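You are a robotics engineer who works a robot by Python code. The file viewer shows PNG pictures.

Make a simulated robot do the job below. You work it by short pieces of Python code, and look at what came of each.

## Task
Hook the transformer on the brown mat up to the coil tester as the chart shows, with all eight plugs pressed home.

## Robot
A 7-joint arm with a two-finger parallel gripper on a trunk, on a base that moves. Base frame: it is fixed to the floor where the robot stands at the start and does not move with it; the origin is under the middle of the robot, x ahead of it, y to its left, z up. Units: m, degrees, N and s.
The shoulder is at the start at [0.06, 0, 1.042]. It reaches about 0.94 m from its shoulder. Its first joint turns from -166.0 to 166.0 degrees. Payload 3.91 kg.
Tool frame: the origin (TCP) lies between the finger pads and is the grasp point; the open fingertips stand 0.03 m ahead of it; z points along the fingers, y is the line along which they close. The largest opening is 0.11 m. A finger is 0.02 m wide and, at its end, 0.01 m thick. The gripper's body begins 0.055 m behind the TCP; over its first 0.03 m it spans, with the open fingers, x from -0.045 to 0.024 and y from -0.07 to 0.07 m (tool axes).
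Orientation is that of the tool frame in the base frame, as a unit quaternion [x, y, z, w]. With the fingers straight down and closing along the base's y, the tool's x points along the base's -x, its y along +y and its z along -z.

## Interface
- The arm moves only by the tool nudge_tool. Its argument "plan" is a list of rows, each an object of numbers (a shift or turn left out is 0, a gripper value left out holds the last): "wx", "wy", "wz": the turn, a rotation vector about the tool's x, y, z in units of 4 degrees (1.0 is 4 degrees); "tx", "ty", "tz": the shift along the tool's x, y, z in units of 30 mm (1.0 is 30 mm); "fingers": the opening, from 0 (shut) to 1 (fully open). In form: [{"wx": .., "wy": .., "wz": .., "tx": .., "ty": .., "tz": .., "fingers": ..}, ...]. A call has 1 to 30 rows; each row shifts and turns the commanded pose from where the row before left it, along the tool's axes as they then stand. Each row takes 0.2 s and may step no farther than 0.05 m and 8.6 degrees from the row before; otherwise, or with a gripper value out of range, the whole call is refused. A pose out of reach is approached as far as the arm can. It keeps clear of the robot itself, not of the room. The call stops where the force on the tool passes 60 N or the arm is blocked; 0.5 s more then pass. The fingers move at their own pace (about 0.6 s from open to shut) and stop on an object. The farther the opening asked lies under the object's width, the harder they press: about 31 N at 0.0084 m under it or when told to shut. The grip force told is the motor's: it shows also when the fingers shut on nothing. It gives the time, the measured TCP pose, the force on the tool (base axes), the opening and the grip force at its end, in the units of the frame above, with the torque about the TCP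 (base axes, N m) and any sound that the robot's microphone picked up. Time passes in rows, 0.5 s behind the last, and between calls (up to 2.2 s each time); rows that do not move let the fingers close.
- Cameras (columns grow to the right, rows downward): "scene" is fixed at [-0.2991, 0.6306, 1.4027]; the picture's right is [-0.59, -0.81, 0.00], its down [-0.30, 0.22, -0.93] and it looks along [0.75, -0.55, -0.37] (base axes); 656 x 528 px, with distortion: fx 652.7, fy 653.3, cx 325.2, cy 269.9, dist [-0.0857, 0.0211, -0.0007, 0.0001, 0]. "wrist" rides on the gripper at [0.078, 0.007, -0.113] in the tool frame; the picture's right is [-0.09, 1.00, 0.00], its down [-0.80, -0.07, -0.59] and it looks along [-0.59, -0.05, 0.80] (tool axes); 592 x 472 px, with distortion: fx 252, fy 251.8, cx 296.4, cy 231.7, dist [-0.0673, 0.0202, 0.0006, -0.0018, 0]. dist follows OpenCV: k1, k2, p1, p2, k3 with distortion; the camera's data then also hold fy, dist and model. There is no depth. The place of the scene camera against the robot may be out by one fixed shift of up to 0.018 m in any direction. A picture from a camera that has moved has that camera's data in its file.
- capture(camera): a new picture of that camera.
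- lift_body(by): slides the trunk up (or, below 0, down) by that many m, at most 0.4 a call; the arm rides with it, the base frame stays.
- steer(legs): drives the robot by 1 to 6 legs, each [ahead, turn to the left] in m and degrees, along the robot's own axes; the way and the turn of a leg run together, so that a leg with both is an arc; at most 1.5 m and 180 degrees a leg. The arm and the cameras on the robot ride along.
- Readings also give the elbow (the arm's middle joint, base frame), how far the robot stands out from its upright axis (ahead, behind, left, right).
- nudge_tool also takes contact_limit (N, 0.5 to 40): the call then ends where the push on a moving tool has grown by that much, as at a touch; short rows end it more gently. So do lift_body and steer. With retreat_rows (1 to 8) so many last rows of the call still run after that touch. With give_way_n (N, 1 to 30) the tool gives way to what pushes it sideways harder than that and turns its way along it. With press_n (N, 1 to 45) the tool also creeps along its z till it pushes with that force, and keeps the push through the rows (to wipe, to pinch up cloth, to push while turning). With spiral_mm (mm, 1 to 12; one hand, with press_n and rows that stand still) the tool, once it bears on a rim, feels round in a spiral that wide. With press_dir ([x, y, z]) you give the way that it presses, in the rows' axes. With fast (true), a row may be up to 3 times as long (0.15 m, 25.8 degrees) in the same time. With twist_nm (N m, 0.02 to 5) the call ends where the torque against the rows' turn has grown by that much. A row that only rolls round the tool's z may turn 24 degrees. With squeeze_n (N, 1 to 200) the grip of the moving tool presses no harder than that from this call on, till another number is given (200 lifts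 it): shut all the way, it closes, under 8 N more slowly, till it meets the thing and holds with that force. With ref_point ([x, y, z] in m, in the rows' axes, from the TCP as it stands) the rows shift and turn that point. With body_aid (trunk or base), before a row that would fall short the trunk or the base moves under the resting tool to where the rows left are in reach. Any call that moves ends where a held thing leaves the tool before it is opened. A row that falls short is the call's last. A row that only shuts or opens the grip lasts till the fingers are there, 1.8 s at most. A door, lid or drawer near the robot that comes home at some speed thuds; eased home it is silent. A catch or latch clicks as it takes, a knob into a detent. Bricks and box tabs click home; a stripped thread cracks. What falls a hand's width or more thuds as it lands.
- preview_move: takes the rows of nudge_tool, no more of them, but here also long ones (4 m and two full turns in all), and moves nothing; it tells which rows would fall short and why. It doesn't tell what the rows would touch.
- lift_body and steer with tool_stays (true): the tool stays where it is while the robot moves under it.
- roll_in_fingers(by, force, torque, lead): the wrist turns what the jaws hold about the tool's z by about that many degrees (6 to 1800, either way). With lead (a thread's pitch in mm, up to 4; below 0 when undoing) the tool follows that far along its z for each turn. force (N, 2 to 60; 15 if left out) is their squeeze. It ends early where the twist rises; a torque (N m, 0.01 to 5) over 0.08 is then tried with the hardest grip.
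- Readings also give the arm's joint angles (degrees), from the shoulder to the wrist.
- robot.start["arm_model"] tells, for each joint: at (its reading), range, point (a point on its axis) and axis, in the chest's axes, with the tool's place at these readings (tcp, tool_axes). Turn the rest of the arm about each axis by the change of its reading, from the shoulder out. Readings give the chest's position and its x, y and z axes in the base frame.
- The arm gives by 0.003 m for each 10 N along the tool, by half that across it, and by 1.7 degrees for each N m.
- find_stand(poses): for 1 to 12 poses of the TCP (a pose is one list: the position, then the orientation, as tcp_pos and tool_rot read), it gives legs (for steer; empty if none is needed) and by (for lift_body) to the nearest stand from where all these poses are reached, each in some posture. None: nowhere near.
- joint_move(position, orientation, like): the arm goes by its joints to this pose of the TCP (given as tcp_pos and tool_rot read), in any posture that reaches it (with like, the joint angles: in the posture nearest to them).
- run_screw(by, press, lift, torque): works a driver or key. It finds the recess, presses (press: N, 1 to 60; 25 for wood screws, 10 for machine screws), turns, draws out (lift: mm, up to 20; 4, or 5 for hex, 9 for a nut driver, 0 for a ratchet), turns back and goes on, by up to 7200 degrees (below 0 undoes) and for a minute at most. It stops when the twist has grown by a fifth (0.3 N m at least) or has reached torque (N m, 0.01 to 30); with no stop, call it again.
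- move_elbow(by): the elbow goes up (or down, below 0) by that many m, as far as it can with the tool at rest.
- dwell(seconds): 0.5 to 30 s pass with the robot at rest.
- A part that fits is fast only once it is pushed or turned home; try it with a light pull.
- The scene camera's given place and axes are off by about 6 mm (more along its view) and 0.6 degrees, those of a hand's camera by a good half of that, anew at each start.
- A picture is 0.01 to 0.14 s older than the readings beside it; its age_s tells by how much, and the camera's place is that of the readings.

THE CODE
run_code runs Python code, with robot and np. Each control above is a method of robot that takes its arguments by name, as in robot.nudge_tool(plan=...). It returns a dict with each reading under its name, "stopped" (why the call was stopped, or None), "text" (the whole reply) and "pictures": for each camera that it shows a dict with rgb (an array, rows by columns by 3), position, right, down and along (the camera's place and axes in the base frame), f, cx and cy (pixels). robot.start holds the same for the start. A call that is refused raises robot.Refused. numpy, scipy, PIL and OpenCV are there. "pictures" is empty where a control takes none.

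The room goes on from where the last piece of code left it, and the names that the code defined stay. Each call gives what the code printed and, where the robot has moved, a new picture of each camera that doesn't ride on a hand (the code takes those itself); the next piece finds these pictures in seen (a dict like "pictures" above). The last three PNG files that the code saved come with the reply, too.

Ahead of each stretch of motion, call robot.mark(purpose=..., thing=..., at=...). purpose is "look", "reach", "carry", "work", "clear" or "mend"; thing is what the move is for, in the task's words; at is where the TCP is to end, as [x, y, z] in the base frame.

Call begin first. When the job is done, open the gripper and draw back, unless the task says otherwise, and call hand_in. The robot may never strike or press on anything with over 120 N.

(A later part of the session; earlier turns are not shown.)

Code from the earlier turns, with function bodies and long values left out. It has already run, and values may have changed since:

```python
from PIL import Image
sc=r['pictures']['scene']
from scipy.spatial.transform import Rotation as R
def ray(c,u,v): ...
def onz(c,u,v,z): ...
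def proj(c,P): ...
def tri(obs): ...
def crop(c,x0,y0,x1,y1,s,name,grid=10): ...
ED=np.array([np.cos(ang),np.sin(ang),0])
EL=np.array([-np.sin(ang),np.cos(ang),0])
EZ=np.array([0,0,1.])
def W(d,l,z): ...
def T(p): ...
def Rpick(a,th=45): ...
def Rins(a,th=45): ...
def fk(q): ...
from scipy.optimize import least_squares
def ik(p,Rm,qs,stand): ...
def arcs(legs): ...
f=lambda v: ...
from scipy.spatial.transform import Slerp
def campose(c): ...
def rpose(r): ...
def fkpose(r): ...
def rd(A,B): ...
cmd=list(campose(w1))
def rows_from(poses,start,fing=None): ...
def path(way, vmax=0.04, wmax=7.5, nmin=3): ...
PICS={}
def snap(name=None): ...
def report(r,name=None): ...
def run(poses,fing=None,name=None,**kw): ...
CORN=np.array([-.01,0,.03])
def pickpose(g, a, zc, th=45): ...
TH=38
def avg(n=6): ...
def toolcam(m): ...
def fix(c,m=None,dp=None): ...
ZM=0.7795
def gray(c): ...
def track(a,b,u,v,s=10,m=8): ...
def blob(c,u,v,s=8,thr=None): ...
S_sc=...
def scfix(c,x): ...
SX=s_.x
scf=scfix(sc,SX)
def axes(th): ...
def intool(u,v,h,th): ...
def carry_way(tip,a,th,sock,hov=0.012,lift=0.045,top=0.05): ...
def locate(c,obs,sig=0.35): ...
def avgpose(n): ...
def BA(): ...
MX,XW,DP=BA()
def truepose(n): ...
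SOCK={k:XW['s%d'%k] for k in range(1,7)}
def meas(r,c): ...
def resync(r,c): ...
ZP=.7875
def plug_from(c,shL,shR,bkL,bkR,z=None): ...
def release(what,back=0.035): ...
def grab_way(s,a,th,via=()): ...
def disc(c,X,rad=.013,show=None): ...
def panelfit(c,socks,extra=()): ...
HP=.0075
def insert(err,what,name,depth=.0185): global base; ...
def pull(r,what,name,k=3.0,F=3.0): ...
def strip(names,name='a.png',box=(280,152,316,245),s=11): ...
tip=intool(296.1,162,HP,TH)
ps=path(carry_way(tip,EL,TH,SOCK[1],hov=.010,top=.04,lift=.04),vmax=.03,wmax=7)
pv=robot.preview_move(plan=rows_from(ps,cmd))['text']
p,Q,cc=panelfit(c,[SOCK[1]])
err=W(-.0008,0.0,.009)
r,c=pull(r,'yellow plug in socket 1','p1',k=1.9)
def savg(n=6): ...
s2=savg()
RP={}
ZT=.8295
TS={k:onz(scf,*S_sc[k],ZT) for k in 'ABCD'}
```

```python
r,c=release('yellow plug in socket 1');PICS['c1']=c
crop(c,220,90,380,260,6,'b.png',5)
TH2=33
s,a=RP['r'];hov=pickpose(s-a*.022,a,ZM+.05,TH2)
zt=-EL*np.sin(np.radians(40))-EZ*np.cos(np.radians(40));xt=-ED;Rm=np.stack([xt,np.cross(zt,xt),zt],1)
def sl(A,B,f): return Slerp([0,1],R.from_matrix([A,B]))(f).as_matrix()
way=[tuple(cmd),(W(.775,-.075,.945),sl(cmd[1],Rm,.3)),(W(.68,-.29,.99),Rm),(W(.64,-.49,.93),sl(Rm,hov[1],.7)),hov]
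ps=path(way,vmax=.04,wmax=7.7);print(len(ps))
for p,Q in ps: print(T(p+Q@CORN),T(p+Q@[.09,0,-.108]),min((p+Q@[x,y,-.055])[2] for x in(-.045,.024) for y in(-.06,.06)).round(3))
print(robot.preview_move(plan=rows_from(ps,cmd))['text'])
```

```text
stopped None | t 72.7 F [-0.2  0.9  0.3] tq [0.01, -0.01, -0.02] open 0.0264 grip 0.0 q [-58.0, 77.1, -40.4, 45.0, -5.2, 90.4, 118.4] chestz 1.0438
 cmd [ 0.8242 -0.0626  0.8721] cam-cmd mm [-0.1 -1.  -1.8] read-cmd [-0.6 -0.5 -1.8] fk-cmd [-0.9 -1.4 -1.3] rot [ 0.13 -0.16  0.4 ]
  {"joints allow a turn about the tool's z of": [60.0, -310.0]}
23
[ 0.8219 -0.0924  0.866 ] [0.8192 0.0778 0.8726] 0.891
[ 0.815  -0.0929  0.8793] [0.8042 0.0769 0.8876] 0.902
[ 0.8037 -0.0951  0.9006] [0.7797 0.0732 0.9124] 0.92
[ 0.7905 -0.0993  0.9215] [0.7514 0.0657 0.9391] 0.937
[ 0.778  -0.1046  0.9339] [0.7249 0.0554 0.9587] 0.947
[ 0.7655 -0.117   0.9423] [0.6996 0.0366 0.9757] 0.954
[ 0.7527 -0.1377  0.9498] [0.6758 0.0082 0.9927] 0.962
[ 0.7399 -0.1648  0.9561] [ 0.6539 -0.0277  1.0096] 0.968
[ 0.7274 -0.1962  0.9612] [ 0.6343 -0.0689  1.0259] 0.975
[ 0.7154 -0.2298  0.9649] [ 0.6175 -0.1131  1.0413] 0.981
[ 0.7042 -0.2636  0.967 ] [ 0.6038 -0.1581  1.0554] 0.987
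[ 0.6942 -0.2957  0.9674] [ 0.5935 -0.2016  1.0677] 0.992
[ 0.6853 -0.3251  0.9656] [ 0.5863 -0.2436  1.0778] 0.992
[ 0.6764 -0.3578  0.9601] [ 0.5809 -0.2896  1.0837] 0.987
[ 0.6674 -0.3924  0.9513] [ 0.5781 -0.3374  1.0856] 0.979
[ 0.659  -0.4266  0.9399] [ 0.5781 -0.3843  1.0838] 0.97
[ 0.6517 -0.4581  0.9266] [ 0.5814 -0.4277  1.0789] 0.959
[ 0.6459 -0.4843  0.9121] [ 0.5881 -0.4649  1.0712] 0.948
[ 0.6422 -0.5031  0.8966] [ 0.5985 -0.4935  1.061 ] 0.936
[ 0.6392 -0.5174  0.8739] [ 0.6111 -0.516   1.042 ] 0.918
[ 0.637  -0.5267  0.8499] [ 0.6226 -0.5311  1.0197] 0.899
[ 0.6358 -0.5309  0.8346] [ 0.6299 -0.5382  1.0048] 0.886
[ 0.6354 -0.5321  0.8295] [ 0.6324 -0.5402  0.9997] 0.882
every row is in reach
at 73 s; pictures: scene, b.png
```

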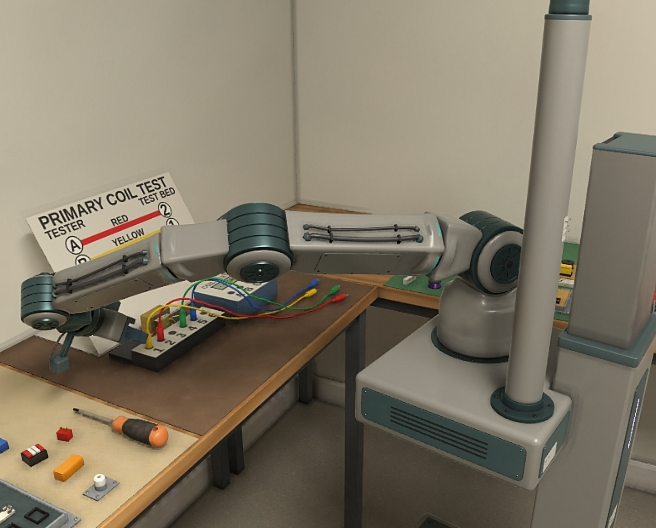

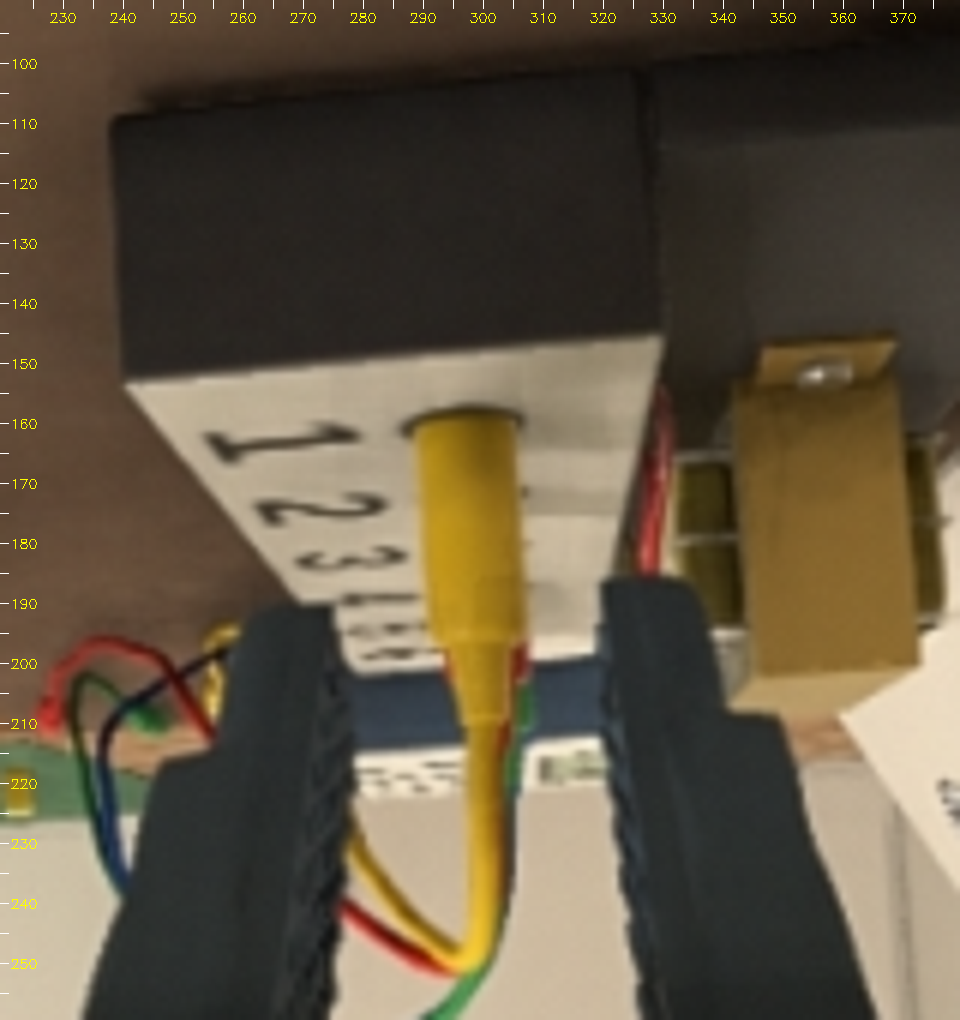

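```python
robot.mark(purpose='reach',thing='red lead, tester plug',at=list(ps[-1][0]))
r,c=run(ps,None,'hr')
c=avg();PICS['hr']=c
Image.fromarray(c['rgb']).resize((1184,944),Image.BICUBIC).save('w.png')
crop(c,160,130,350,280,7,'a.png',5)
s3=savg();crop(s3,130,190,400,380,5,'b.png')
```

```text
stopped None | t 77.7 F [-0.   0.1 -0.3] tq [0.0, 0.02, 0.02] open 0.0264 grip 0.1 q [-8.7, 37.9, -18.0, 117.0, -38.6, 35.9, -51.4] chestz 1.0438
 cmd [ 0.6382 -0.5246  0.8601] cam-cmd mm [ 2.  -0.5 -2. ] read-cmd [ 0.5 -2.2 -2.6] fk-cmd [ 0.5 -0.7 -2.3] rot [ 0.54 -0.25 -0.19]
  {"joints allow a turn about the tool's z of": [310.0, -140.0]}
at 78 s; pictures: scene, w.png, a.png, b.png
```

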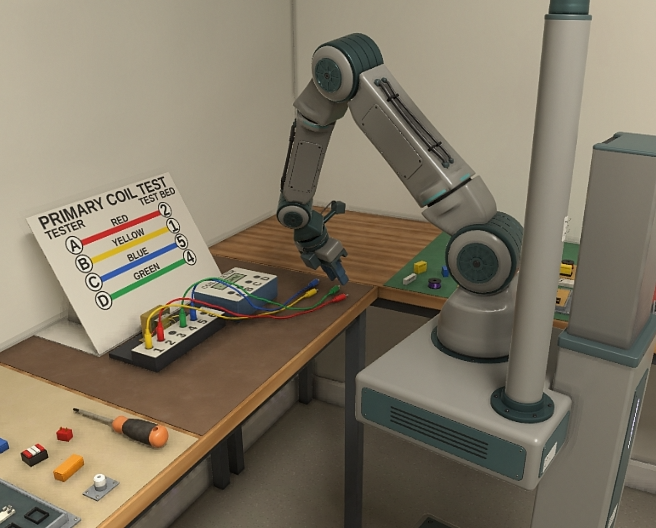

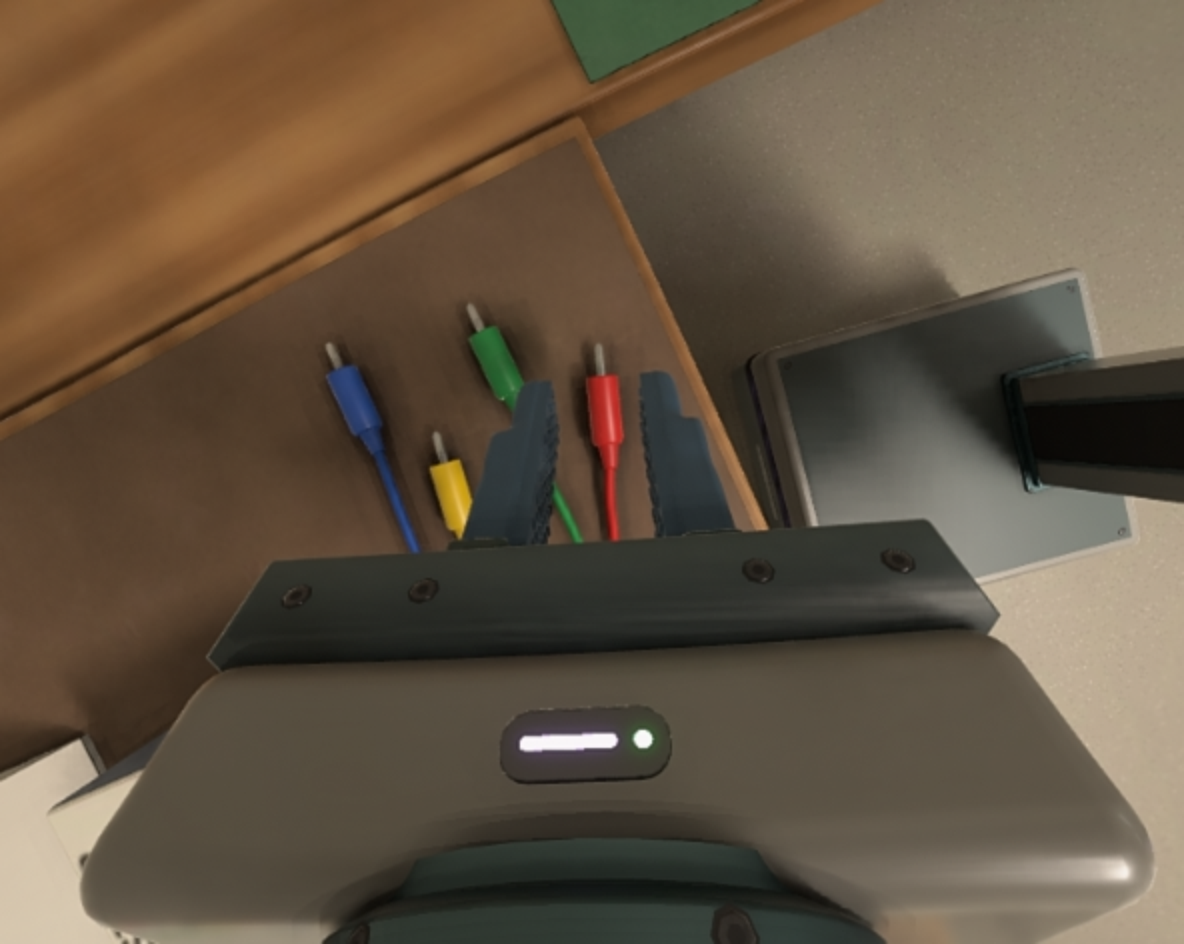

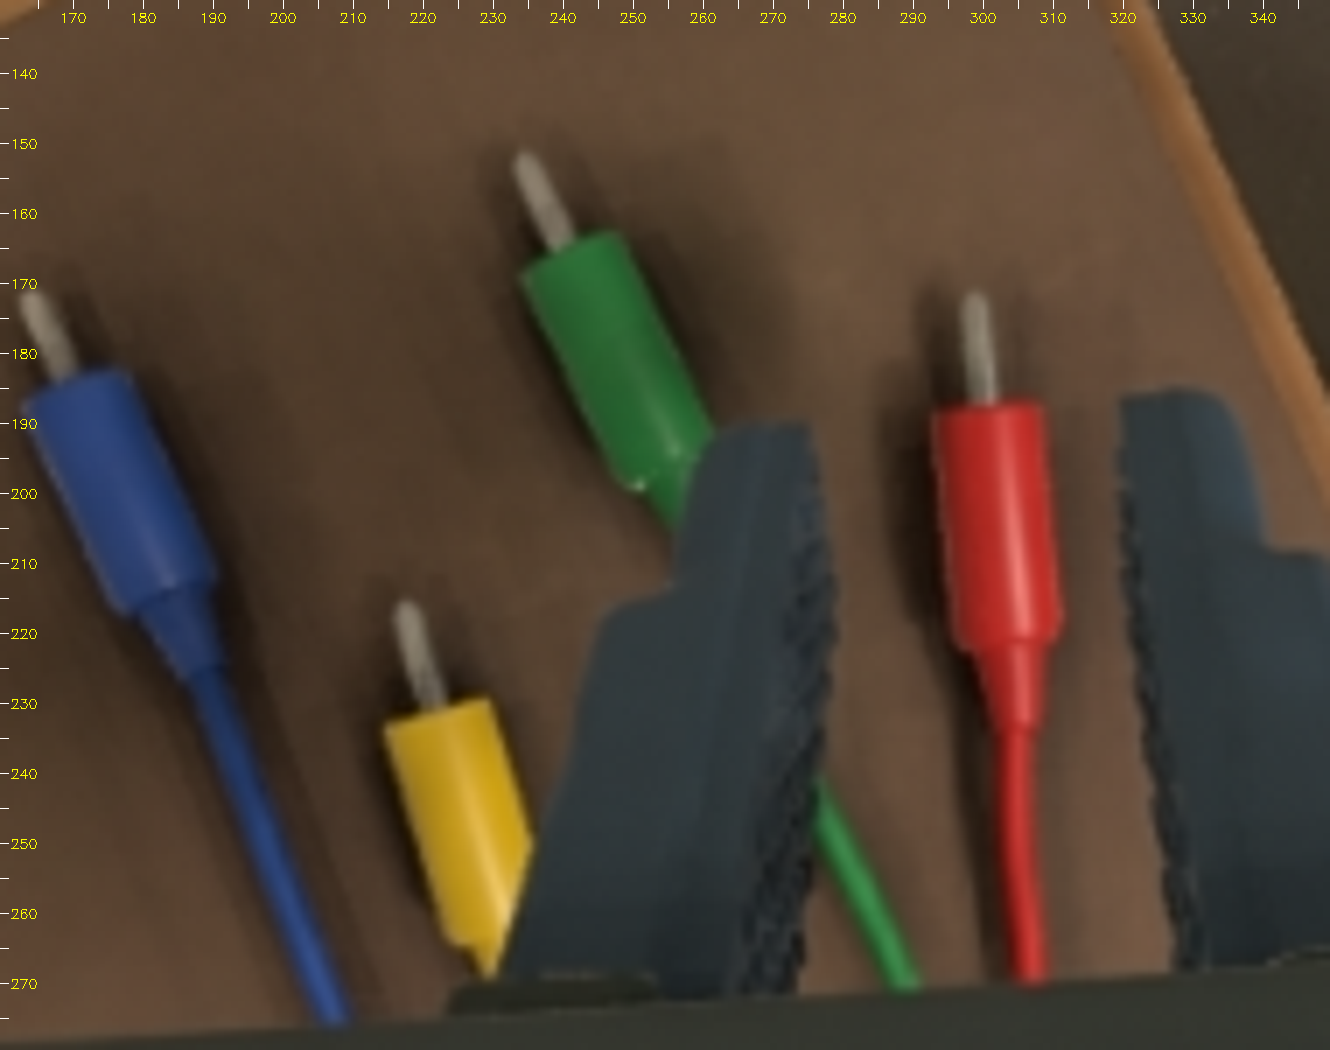

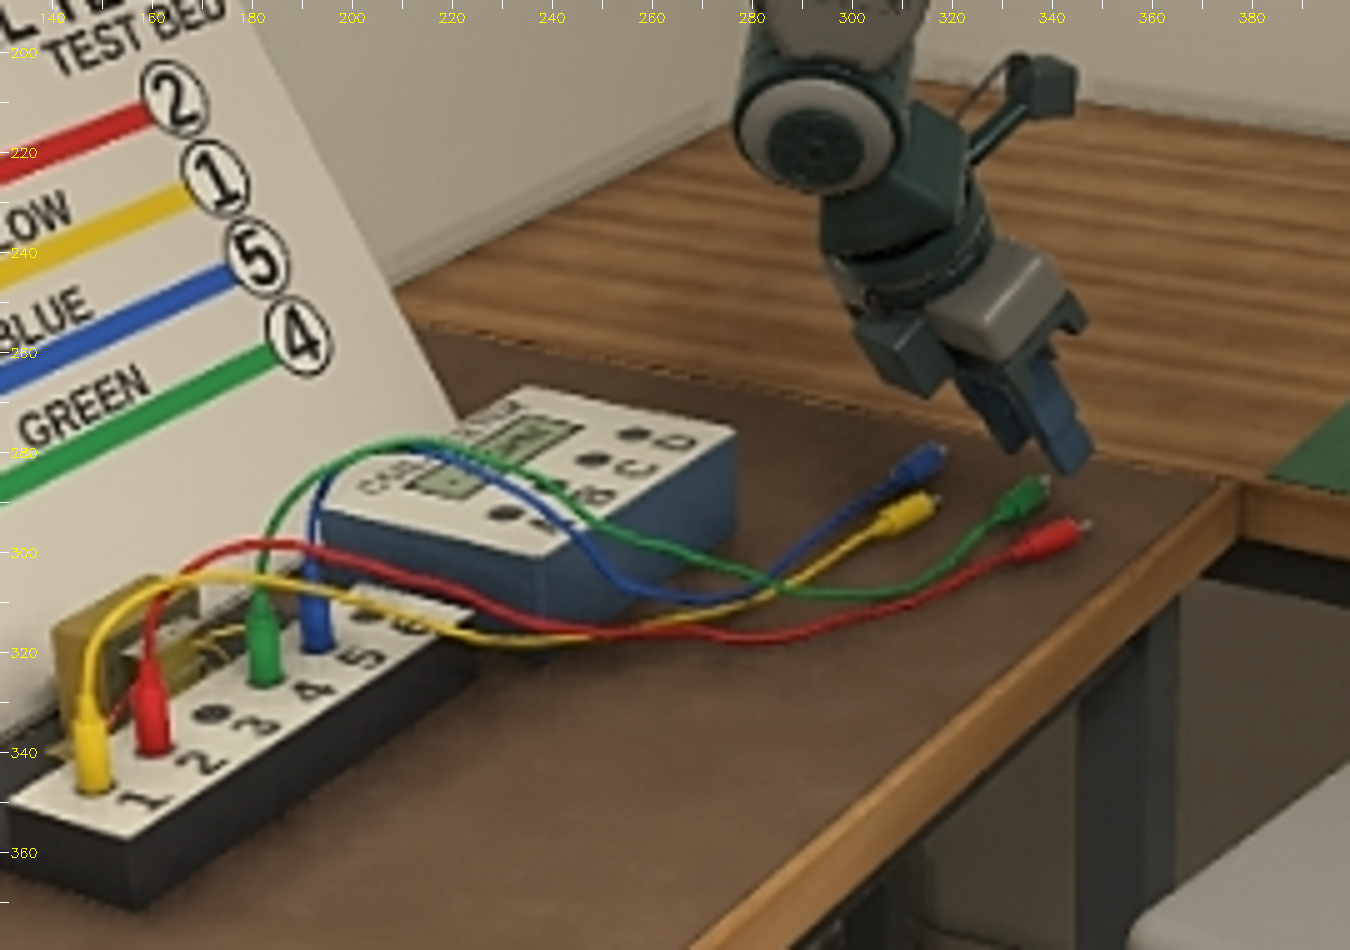

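```python
def camat(c,p,Q):
    p0,Q0=campose(c);return fix(c,dp=np.r_[(p-p0)*1e3,rd(Q,Q0)])
def soft_resync(r,c,w=.7):
    pm=meas(r,c);Qm=R.from_matrix([campose(c)[1],rpose(r)[1],fkpose(r)[1]]).mean().as_matrix()
    cmd[0]=cmd[0]+(pm-cmd[0])*w;cmd[1]=sl(cmd[1],Qm,w);return camat(c,*cmd)
cc=soft_resync(r,c)
PR={'r':plug_from(cc,(292.7,188.4),(308.8,187.2),(295.7,222),(311.5,220.5)),
'y':plug_from(cc,(214.3,233.2),(229.5,229.2),(223.3,264.8),(238.4,260.8)),
'b':plug_from(cc,(162.6,187.3),(177.6,182.2),(176.2,217.7),(191,212.3)),
'g':plug_from(cc,(233.8,168.8),(248.3,162.2),(249,200.3),(263.7,193.8))}
s,a=PR['r'];n=np.cross(EZ,a)
for uv in((276,243),(289,270)): q=onz(cc,*uv,.782)-s;print('green cable along/side',q@a,q@n)
for uv in((207,275),(190,226)): q=onz(cc,*uv,.782)-PR['y'][0];print('blue cable vs yellow',q@PR['y'][1],q@np.cross(EZ,PR['y'][1]))
print(T(onz(cc,25,406,ZT)))
def descend(s,a,th,zc=.7808):
    tg=pickpose(s-a*.022,a,zc,th)
    ps=path([tuple(cmd),(tg[0]+EZ*.028,tg[1]),(tg[0]+EZ*.012,tg[1])],vmax=.015)
    return ps+[(tg[0]+EZ*z,tg[1]) for z in(.006,.002,0)]
ps=descend(s,a,TH2)
robot.mark(purpose='reach',thing='red lead, tester plug',at=list(ps[-1][0]))
r,c=run(ps+[ps[-1],ps[-1]],[None]*(len(ps)+1)+[0],'grr')
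c=avg();PICS['grr']=c
crop(c,240,130,360,275,8,'a.png',5)
```

```text
shoulder [ 0.6274 -0.553   0.7875] dir [-0.3382 -0.9411  0.    ] len 0.028
 shoulder [ 0.704  -0.5481  0.7875] dir [-0.1689 -0.9856  0.    ] len 0.0283
 shoulder [ 0.7285 -0.6036  0.7875] dir [-0.0147 -0.9999  0.    ] len 0.0287
 shoulder [ 0.665  -0.5913  0.7875] dir [ 0.0189 -0.9998  0.    ] len 0.0295
green cable along/side -0.0449001368492537 0.02559517504202202
green cable along/side -0.06946837626691373 0.016395035944165904
blue cable vs yellow -0.03416511802715979 0.026257145467776397
blue cable vs yellow 0.012047283589736422 0.02882838417633932
[ 0.8964 -0.4862  0.8295]
stopped None | t 79.9 F [-0.4 -0.4  7.1] tq [-0.01, -0.02, -0.01] open 0.0117 grip 30.7 q [-11.3, 44.8, -20.4, 116.8, -39.4, 30.2, -47.7] chestz 1.0439
 cmd [ 0.6375 -0.5248  0.8114] cam-cmd mm [-0.3  0.8 -0.9] read-cmd [ 0.8  2.4 -0.3] fk-cmd [-0.3  2.6  0. ] rot [ 0.02 -0.02  0.02]
  {'mean force': [-0.47, -0.29, 6.48], "joints allow a turn about the tool's z of": [310.0, -140.0]}
at 80 s; pictures: scene, a.png
```

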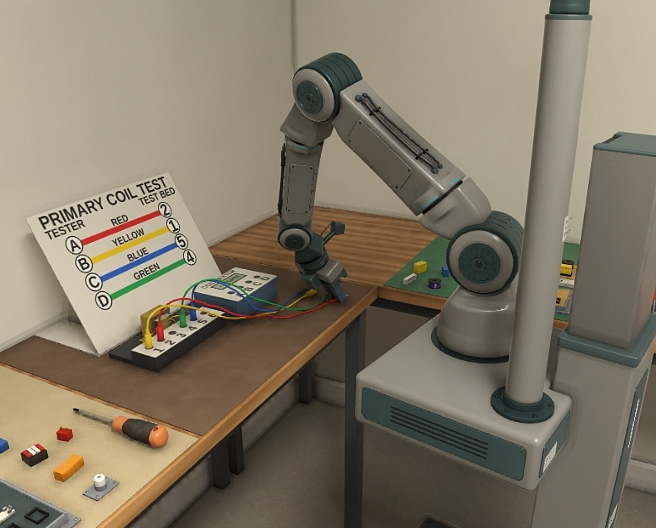

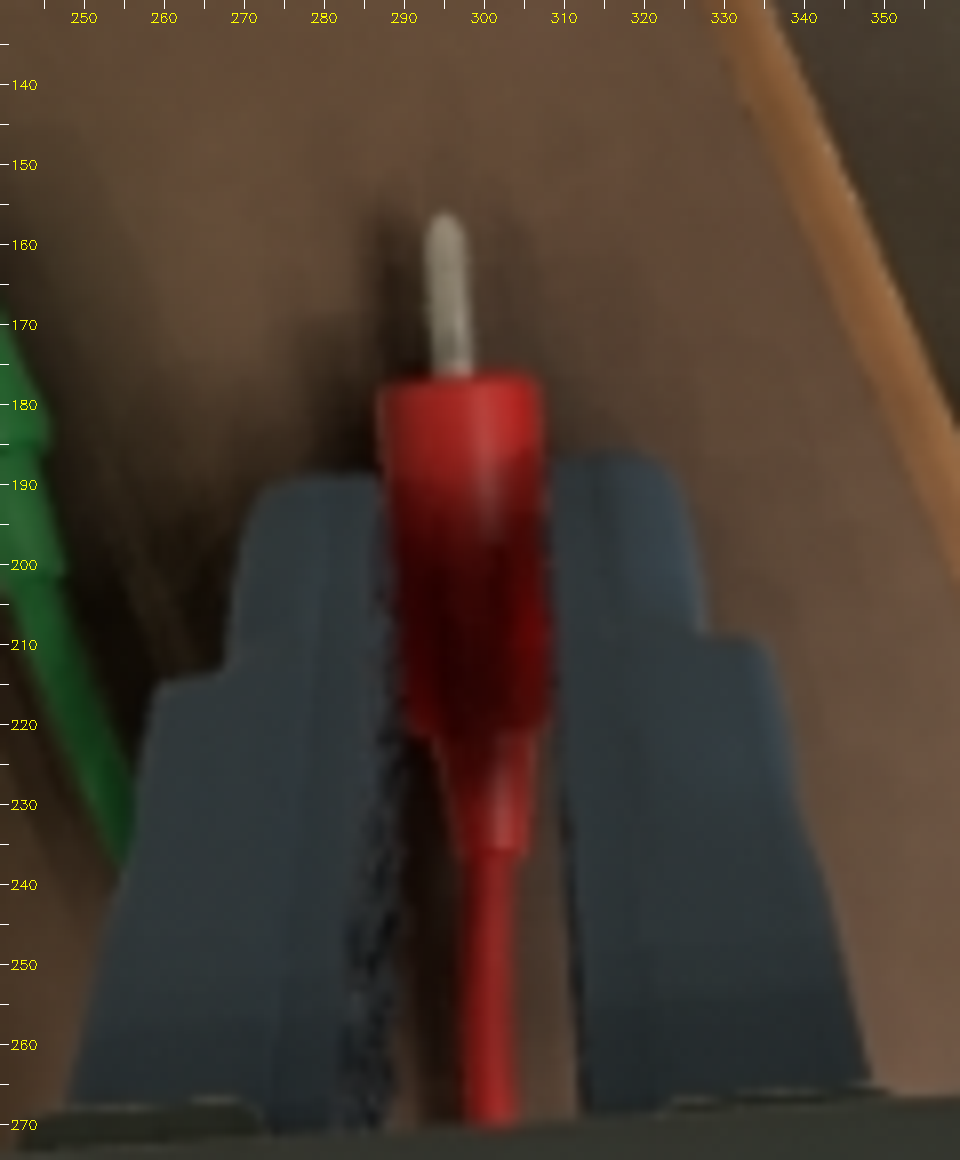

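```python
A2,U2=axes(TH2)
tip=intool(295.1,156,HP,TH2);print(tip,(tip-CORN)@A2)
ps=path(carry_way(tip,-EL,TH2,TS['A'],hov=.014,top=.05,lift=.05),vmax=.03,wmax=7)
for p,Q in ps: print(T(p+Q@tip),T(p+Q@CORN)[2].round(3),T(p+Q@[-.045,0,-.055]),T(p+Q@[.024,0,-.055])[2].round(3),T(p+Q@[.09,0,-.108]))
pv=robot.preview_move(plan=rows_from(ps,cmd))['text'];print(pv);assert pv.startswith('every')
robot.mark(purpose='carry',thing='red plug to tester socket A',at=list(ps[-1][0]))
r,c=run(ps,None,'hA')
c=avg();PICS['hA']=c
Image.fromarray(c['rgb']).resize((1184,944),Image.BICUBIC).save('w.png')
crop(c,230,60,370,240,7,'a.png',5)
strip(['grr','hA'],'b.png',box=(280,148,316,245))
for k in TS: print(k,proj(fix(c),TS[k]))
```

```text
[0.0256 0.0003 0.0441] 0.03752485222550441
[ 0.6229 -0.5665  0.7934] 0.787 [ 0.661  -0.4607  0.84  ] 0.877 [ 0.6324 -0.542   0.9566]
[ 0.6264 -0.563   0.8089] 0.804 [ 0.6632 -0.4592  0.8608] 0.895 [ 0.6343 -0.5464  0.9731]
[ 0.6334 -0.556   0.831 ] 0.829 [ 0.668  -0.4564  0.8916] 0.92 [ 0.6389 -0.5526  0.9961]
[ 0.6443 -0.5451  0.8447] 0.847 [ 0.6757 -0.4523  0.9168] 0.938 [ 0.6467 -0.5602  1.0093]
[ 0.6589 -0.5306  0.8554] 0.862 [ 0.6867 -0.4468  0.9391] 0.952 [ 0.6583 -0.5659  1.0168]
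[ 0.6762 -0.5136  0.8647] 0.876 [ 0.7003 -0.4403  0.9588] 0.963 [ 0.6731 -0.5687  1.0205]
[ 0.6949 -0.4952  0.8722] 0.888 [ 0.7155 -0.4336  0.9752] 0.971 [ 0.6899 -0.5692  1.0199]
[ 0.714  -0.4764  0.8774] 0.898 [ 0.7311 -0.4276  0.9876] 0.975 [ 0.7077 -0.5682  1.0146]
[ 0.7323 -0.4581  0.8796] 0.904 [ 0.746  -0.4231  0.9953] 0.974 [ 0.7254 -0.5663  1.0042]
[ 0.7494 -0.441   0.8787] 0.907 [ 0.7599 -0.4203  0.9981] 0.969 [ 0.7424 -0.564   0.9888]
[ 0.7668 -0.4237  0.876 ] 0.907 [ 0.7745 -0.4178  0.9973] 0.96 [ 0.7604 -0.5595  0.9699]
[ 0.784  -0.4068  0.8718] 0.905 [ 0.789  -0.4158  0.993 ] 0.949 [ 0.7788 -0.5533  0.948 ]
[ 0.7998 -0.3912  0.8658] 0.901 [ 0.8026 -0.4151  0.9851] 0.935 [ 0.7964 -0.5461  0.9232]
[ 0.8112 -0.3798  0.8594] 0.896 [ 0.8124 -0.4159  0.9756] 0.921 [ 0.8098 -0.5399  0.9004]
[ 0.8168 -0.3743  0.8488] 0.886 [ 0.8173 -0.4169  0.9628] 0.906 [ 0.8166 -0.5364  0.8806]
[ 0.8184 -0.3726  0.8435] 0.881 [ 0.8187 -0.4173  0.9567] 0.899 [ 0.8187 -0.5353  0.8723]
every row is in reach
stopped None | t 83.5 F [-0.3  0.1  0.5] tq [0.0, -0.01, -0.01] open 0.0117 grip 30.8 q [34.9, 64.7, 35.6, 73.4, 21.4, 72.3, -121.5] chestz 1.0439
 cmd [ 0.8187 -0.3957  0.889 ] cam-cmd mm [ 0.2  0.3 -2.6] read-cmd [-1.1  0.3 -3.2] fk-cmd [-0.9  1.7 -2.2] rot [ 0.18 -0.02  0.13]
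  {"joints allow a turn about the tool's z of": [310.0, -100.0]}
A [[293.9001 137.8102]]
B [[290.168  117.4063]]
C [[283.5153  81.7461]]
D [[269.1733   7.4086]]
at 84 s; pictures: scene, w.png, a.png, b.png
```

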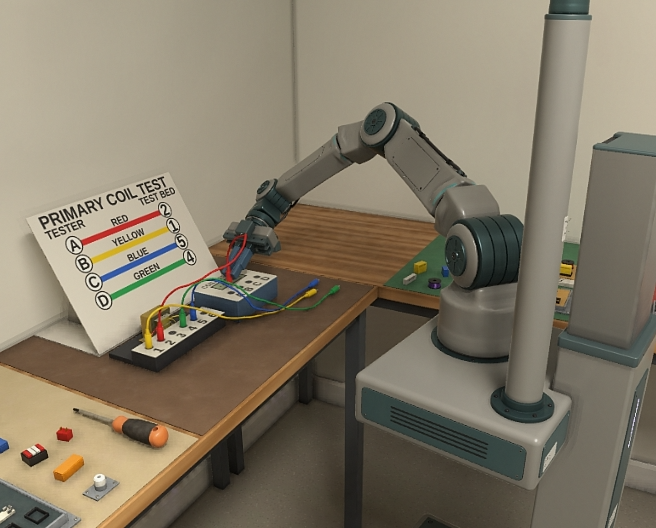

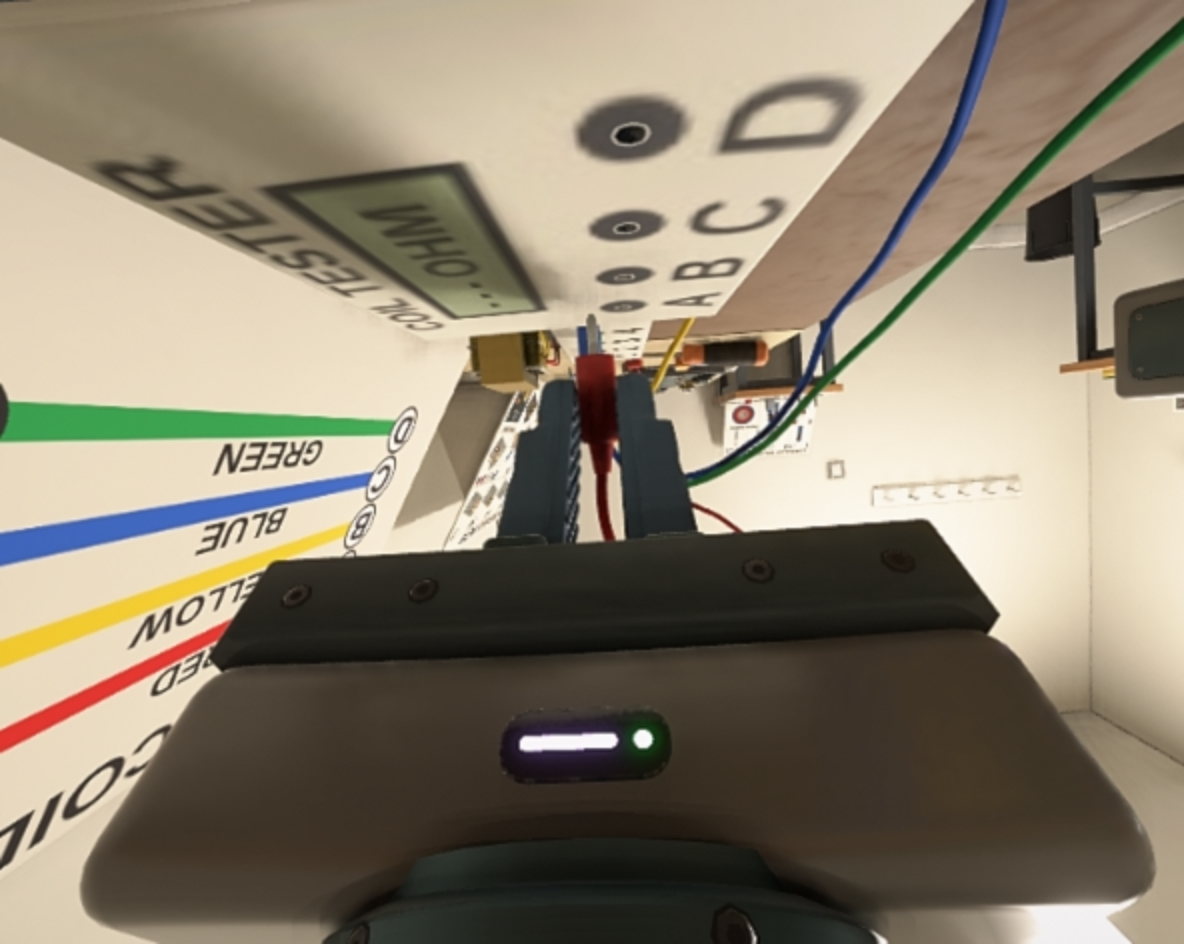

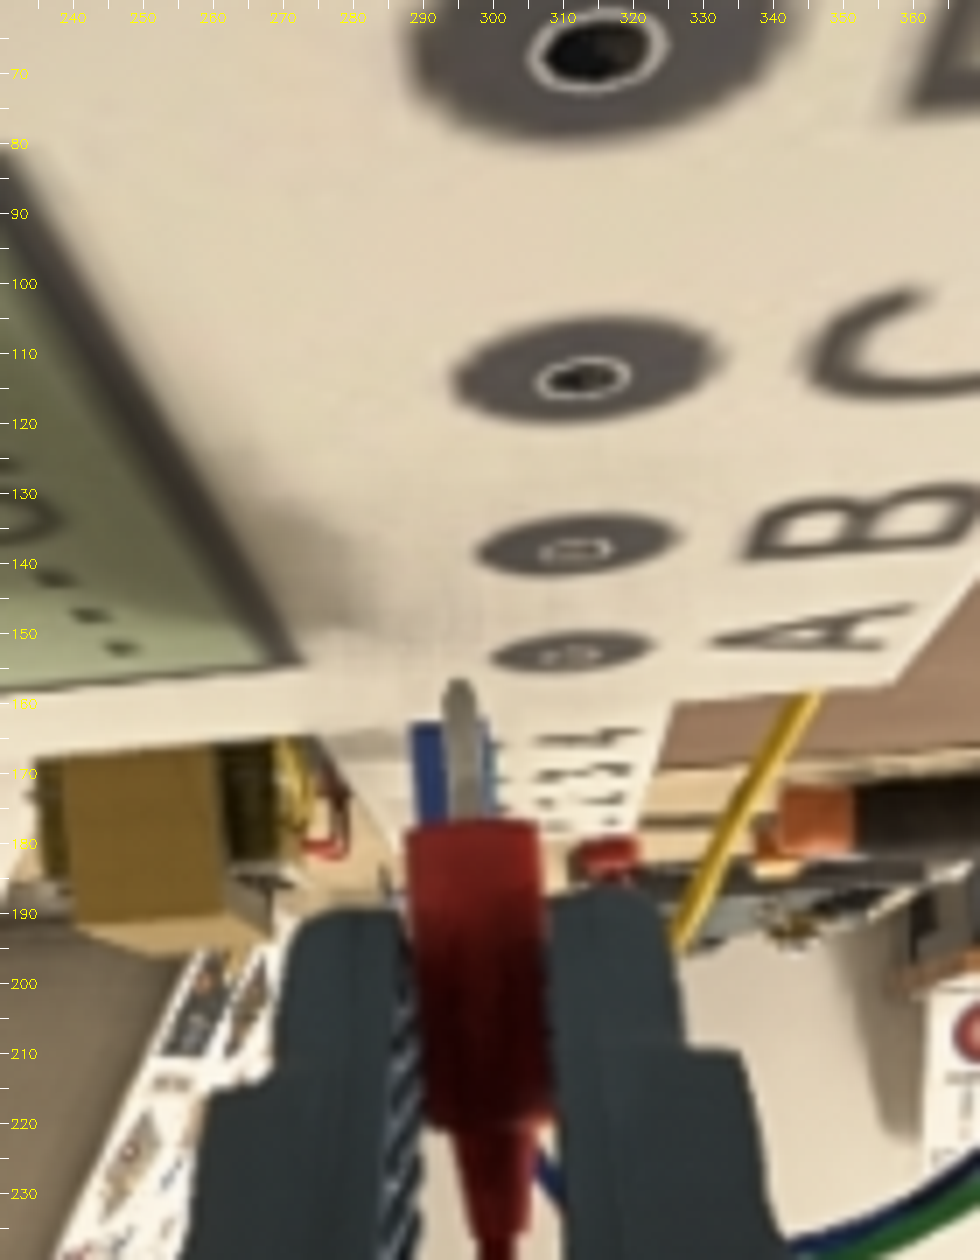

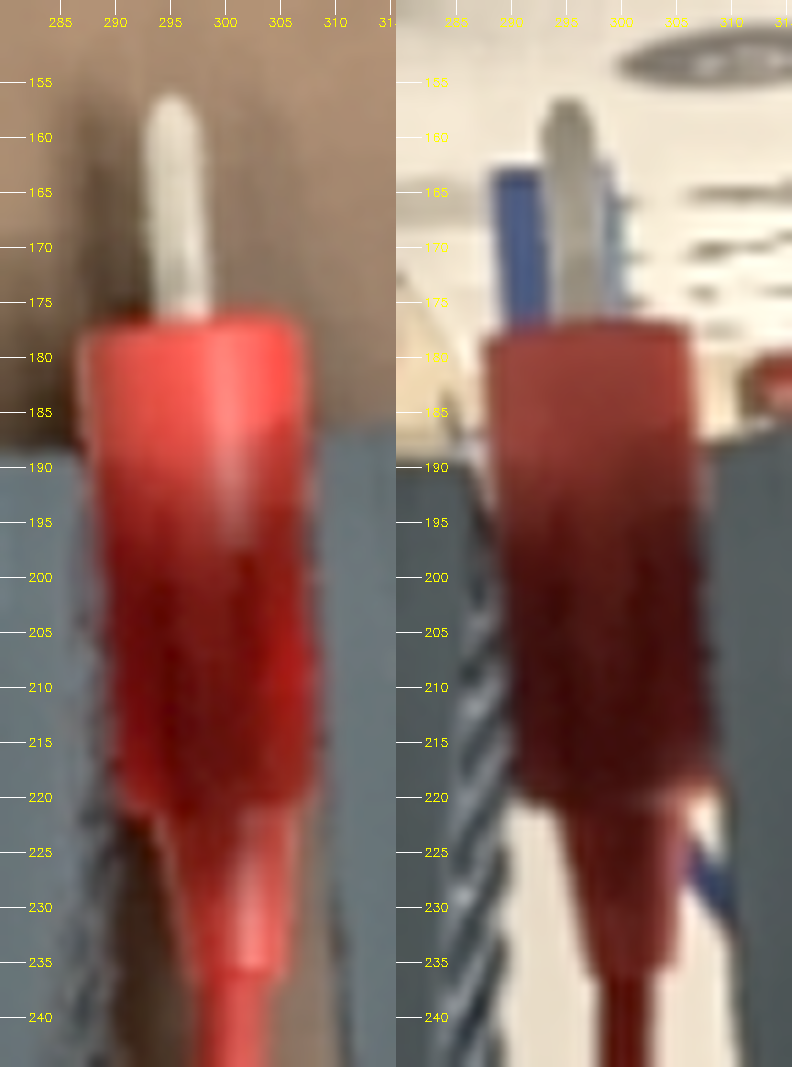

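```python
cc=soft_resync(r,c,.85)
ring=dict(D=(315,66.7),C=(313,113.4),B=(311.8,138.1),A=(311.2,152.8))
def rowpts(b): return {k:W(b[0]+b[3]*i,b[1]-b[4]*i,b[2]) for i,k in enumerate('ABCD')}
def f(b):
    X=rowpts(b);return np.r_[np.concatenate([(proj(cc,X[k])[0]-ring[k])/.3 for k in ring]),(b[4]-.034)/.00005]
s_=least_squares(f,[.81,-.36,.838,0,.034],x_scale=.001);print(s_.x,s_.fun.round(1),np.sqrt(np.diag(np.linalg.inv(s_.jac.T@s_.jac)))*1e3)
TS=rowpts(s_.x)
for k in TS: print(k,T(TS[k]),disc(cc,TS[k]),proj(scf,TS[k]),S_sc[k])
s4=savg();print(track(sc,s4,262,282,s=8),track(sc,s4,272,277,s=6))
tip=intool(295.1,156.2,HP,TH2)
print('tip-sock',T(cmd[0]+cmd[1]@tip-TS['A'])*1e3)
crop(s4,130,190,400,380,5,'b.png')
```

```text
[ 0.8071 -0.3588  0.837  -0.      0.034 ] [ 0.   0.1 -0.1 -0.   0.2 -0.6 -0.1  0.7  0. ] [0.1527 0.5597 0.2476 0.0637 0.05  ]
A [ 0.8071 -0.3588  0.837 ] (array([311.0397, 152.7915]), array([15.7619, 16.2161])) [[231.0406 292.3377]] [230.7221 292.2437]
B [ 0.8071 -0.3928  0.837 ] (array([311.7052, 137.6267]), array([15.5694, 15.7884])) [[239.9935 286.826 ]] [239.5564 286.8146]
C [ 0.807  -0.4268  0.837 ] (array([312.9735, 112.9093]), array([15.5059, 15.7479])) [[248.6167 281.5186]] [248.2139 281.4855]
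D [ 0.807  -0.4608  0.837 ] (array([315.0402,  65.6097]), array([15.58  , 15.7743])) [[256.9271 276.4049]] [256.4114 276.4164]
(array([0., 0.]), 0.9977651238441467) (array([0., 0.]), 0.9967101812362671)
tip-sock [ 10.8026 -13.1654   4.4144]
at 84 s; pictures: b.png
```

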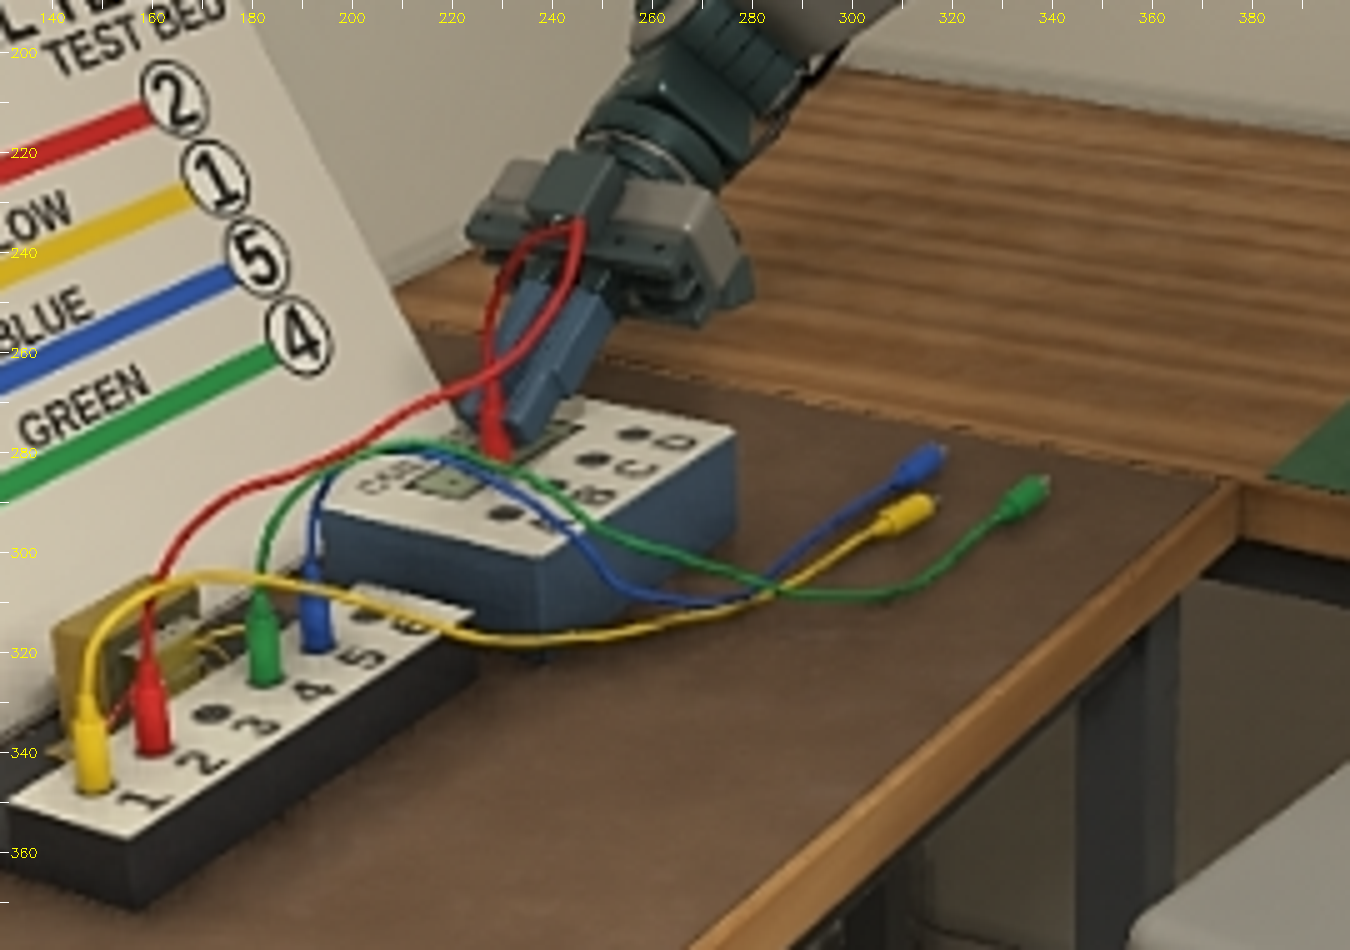

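```python
ZT=TS['A'][2]
tg=TS['A']+EZ*.005-cmd[1]@tip
ps=[(cmd[0]+(tg-cmd[0])*f+EZ*z,cmd[1]) for f,z in((.15,.001),(.5,.0015),(.85,.001),(1,0))]
robot.mark(purpose='carry',thing='red plug to tester socket A',at=list(tg))
r,c=run(ps,None,'hA2')
c=avg();PICS['hA2']=c
crop(c,250,60,350,240,7,'a.png',5)
TD={k:TS[k]-EZ*.0003 for k in TS}
p0,Q0,cc0=panelfit(PICS['hA'],[TD[k] for k in 'ABCD']);print('check on last picture',T(p0+Q0@tip-TS['A'])*1e3)
p,Q,cc=panelfit(c,[TD[k] for k in 'BCD'])
err=p+Q@tip-TS['A'];print('tip-sock mm',(T(err)*1e3).round(1))
```

```text
stopped None | t 84.7 F [-0.4 -0.  -0.6] tq [-0.01, 0.02, -0.01] open 0.0117 grip 30.8 q [35.7, 62.9, 36.2, 77.9, 22.0, 69.6, -122.0] chestz 1.0439
 cmd [ 0.8073 -0.3819  0.8873] cam-cmd mm [-0.3 -0.2  0.4] read-cmd [ 0.6 -0.5 -0.6] fk-cmd [-0.4 -0.3  1.1] rot [ 0.06 -0.    0.02]
  {"joints allow a turn about the tool's z of": [320.0, -100.0]}
 dp [-0.8  1.2 -0.1] [-0.04  0.   -0.  ] res px [ 0. -0.  0. -0. -0.  0.  0.  0.]
  disc [311.1 152.8] [15.7 16.3]
  disc [311.7 137.6] [15.6 15.7]
  disc [312.9 112.9] [15.5 15.7]
  disc [315.   65.6] [15.5 15.7]
 dp [-0.8  1.2 -0.1] [-0.04  0.   -0.  ] res px [ 0. -0.  0. -0. -0.  0.  0.  0.]
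check on last picture [ 10.7219 -12.2196   4.0256]
 dp [0.2 0.5 0.2] [-0.   -0.   -0.03] res px [ 0.1 -0.  -0.2  0.   0.1 -0. ]
  disc [290.5 128.7] [15.5 15.9]
  disc [284.4  97.6] [15.4 15.6]
  disc [270.8  32.9] [15.6 15.7]
 dp [0.2 0.4 0.2] [-0.01 -0.   -0.02] res px [ 0.1 -0.  -0.2  0.   0.1 -0. ]
tip-sock mm [-0.1  0.2  5.7]
at 85 s; pictures: scene, a.png
```

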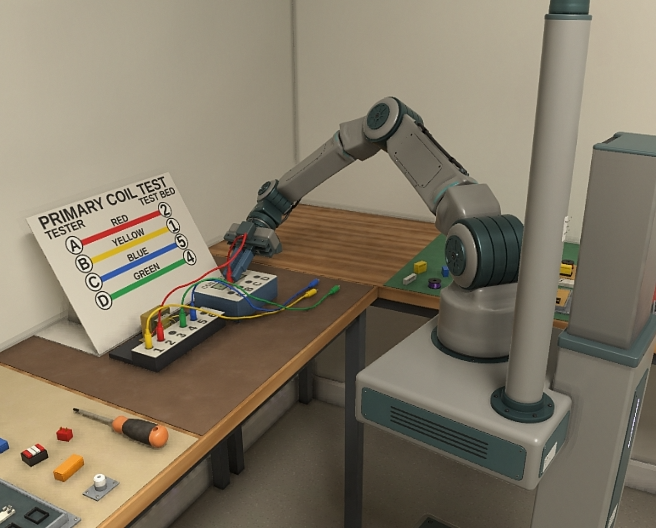

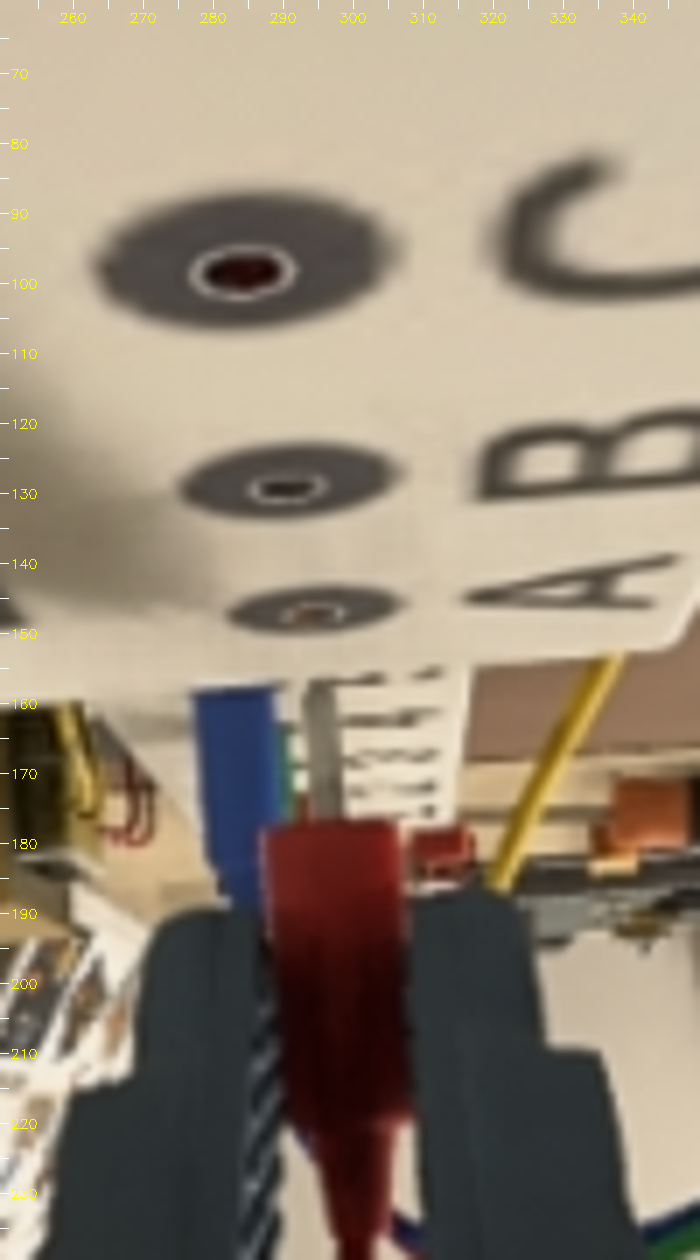

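```python
r,c=insert(err,'red plug into tester socket A','iA',depth=.0195)
assert r['stopped'] is None and r.get('heard')=='snap'
r,c=pull(r,'red plug in socket A','pA',k=2.2)
s2=savg()
crop(s2,130,210,370,380,6,'b.png')
for k,uv in dict(y=(311,292),g=(334,289),b=(313,283)).items(): print(k,track(s3,s2,*uv,s=6))
```

```text
stopped None | t 87.7 F [-0.8 -4.2 12.7] tq [0.14, 0.15, 0.03] open 0.0117 grip 31.4 q [35.4, 65.4, 35.9, 76.9, 21.5, 69.0, -123.2] chestz 1.0416
 cmd [ 0.8074 -0.3821  0.8621] cam-cmd mm [-0.4 -0.6  5.8] read-cmd [-0.3 -0.9  4.1] fk-cmd [-1.2 -0.2  3.8] rot [ 0.46 -0.05  0.05]
  {'mean force': [0.45, -3.34, 12.12], "joints allow a turn about the tool's z of": [320.0, -100.0], 'heard': 'snap'}
 measured vs mouth mm [ -0.6  -0.6 -14.9]
stopped None | t 88.8 F [-1.2 -3.7 -3.5] tq [-0.18, -0.06, 0.0] open 0.0117 grip 30.9 q [35.4, 64.7, 35.8, 77.6, 21.2, 68.3, -122.9] chestz 1.043
 cmd [ 0.8074 -0.3821  0.869 ] cam-cmd mm [ 0.7  0.4 -1.9] read-cmd [-0.4 -0.3 -2.4] fk-cmd [-0.  -1.  -1.2] rot [-0.41  0.14 -0.03]
  {'mean force': [1.03, -3.28, -3.21], "joints allow a turn about the tool's z of": [320.0, -100.0]}
y (array([0., 0.]), 0.9855524301528931)
g (array([-0.25 ,  0.125]), 0.8869749903678894)
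b (array([-0.125,  0.125]), 0.9504029154777527)
at 89 s; pictures: scene, a.png, b.png
```

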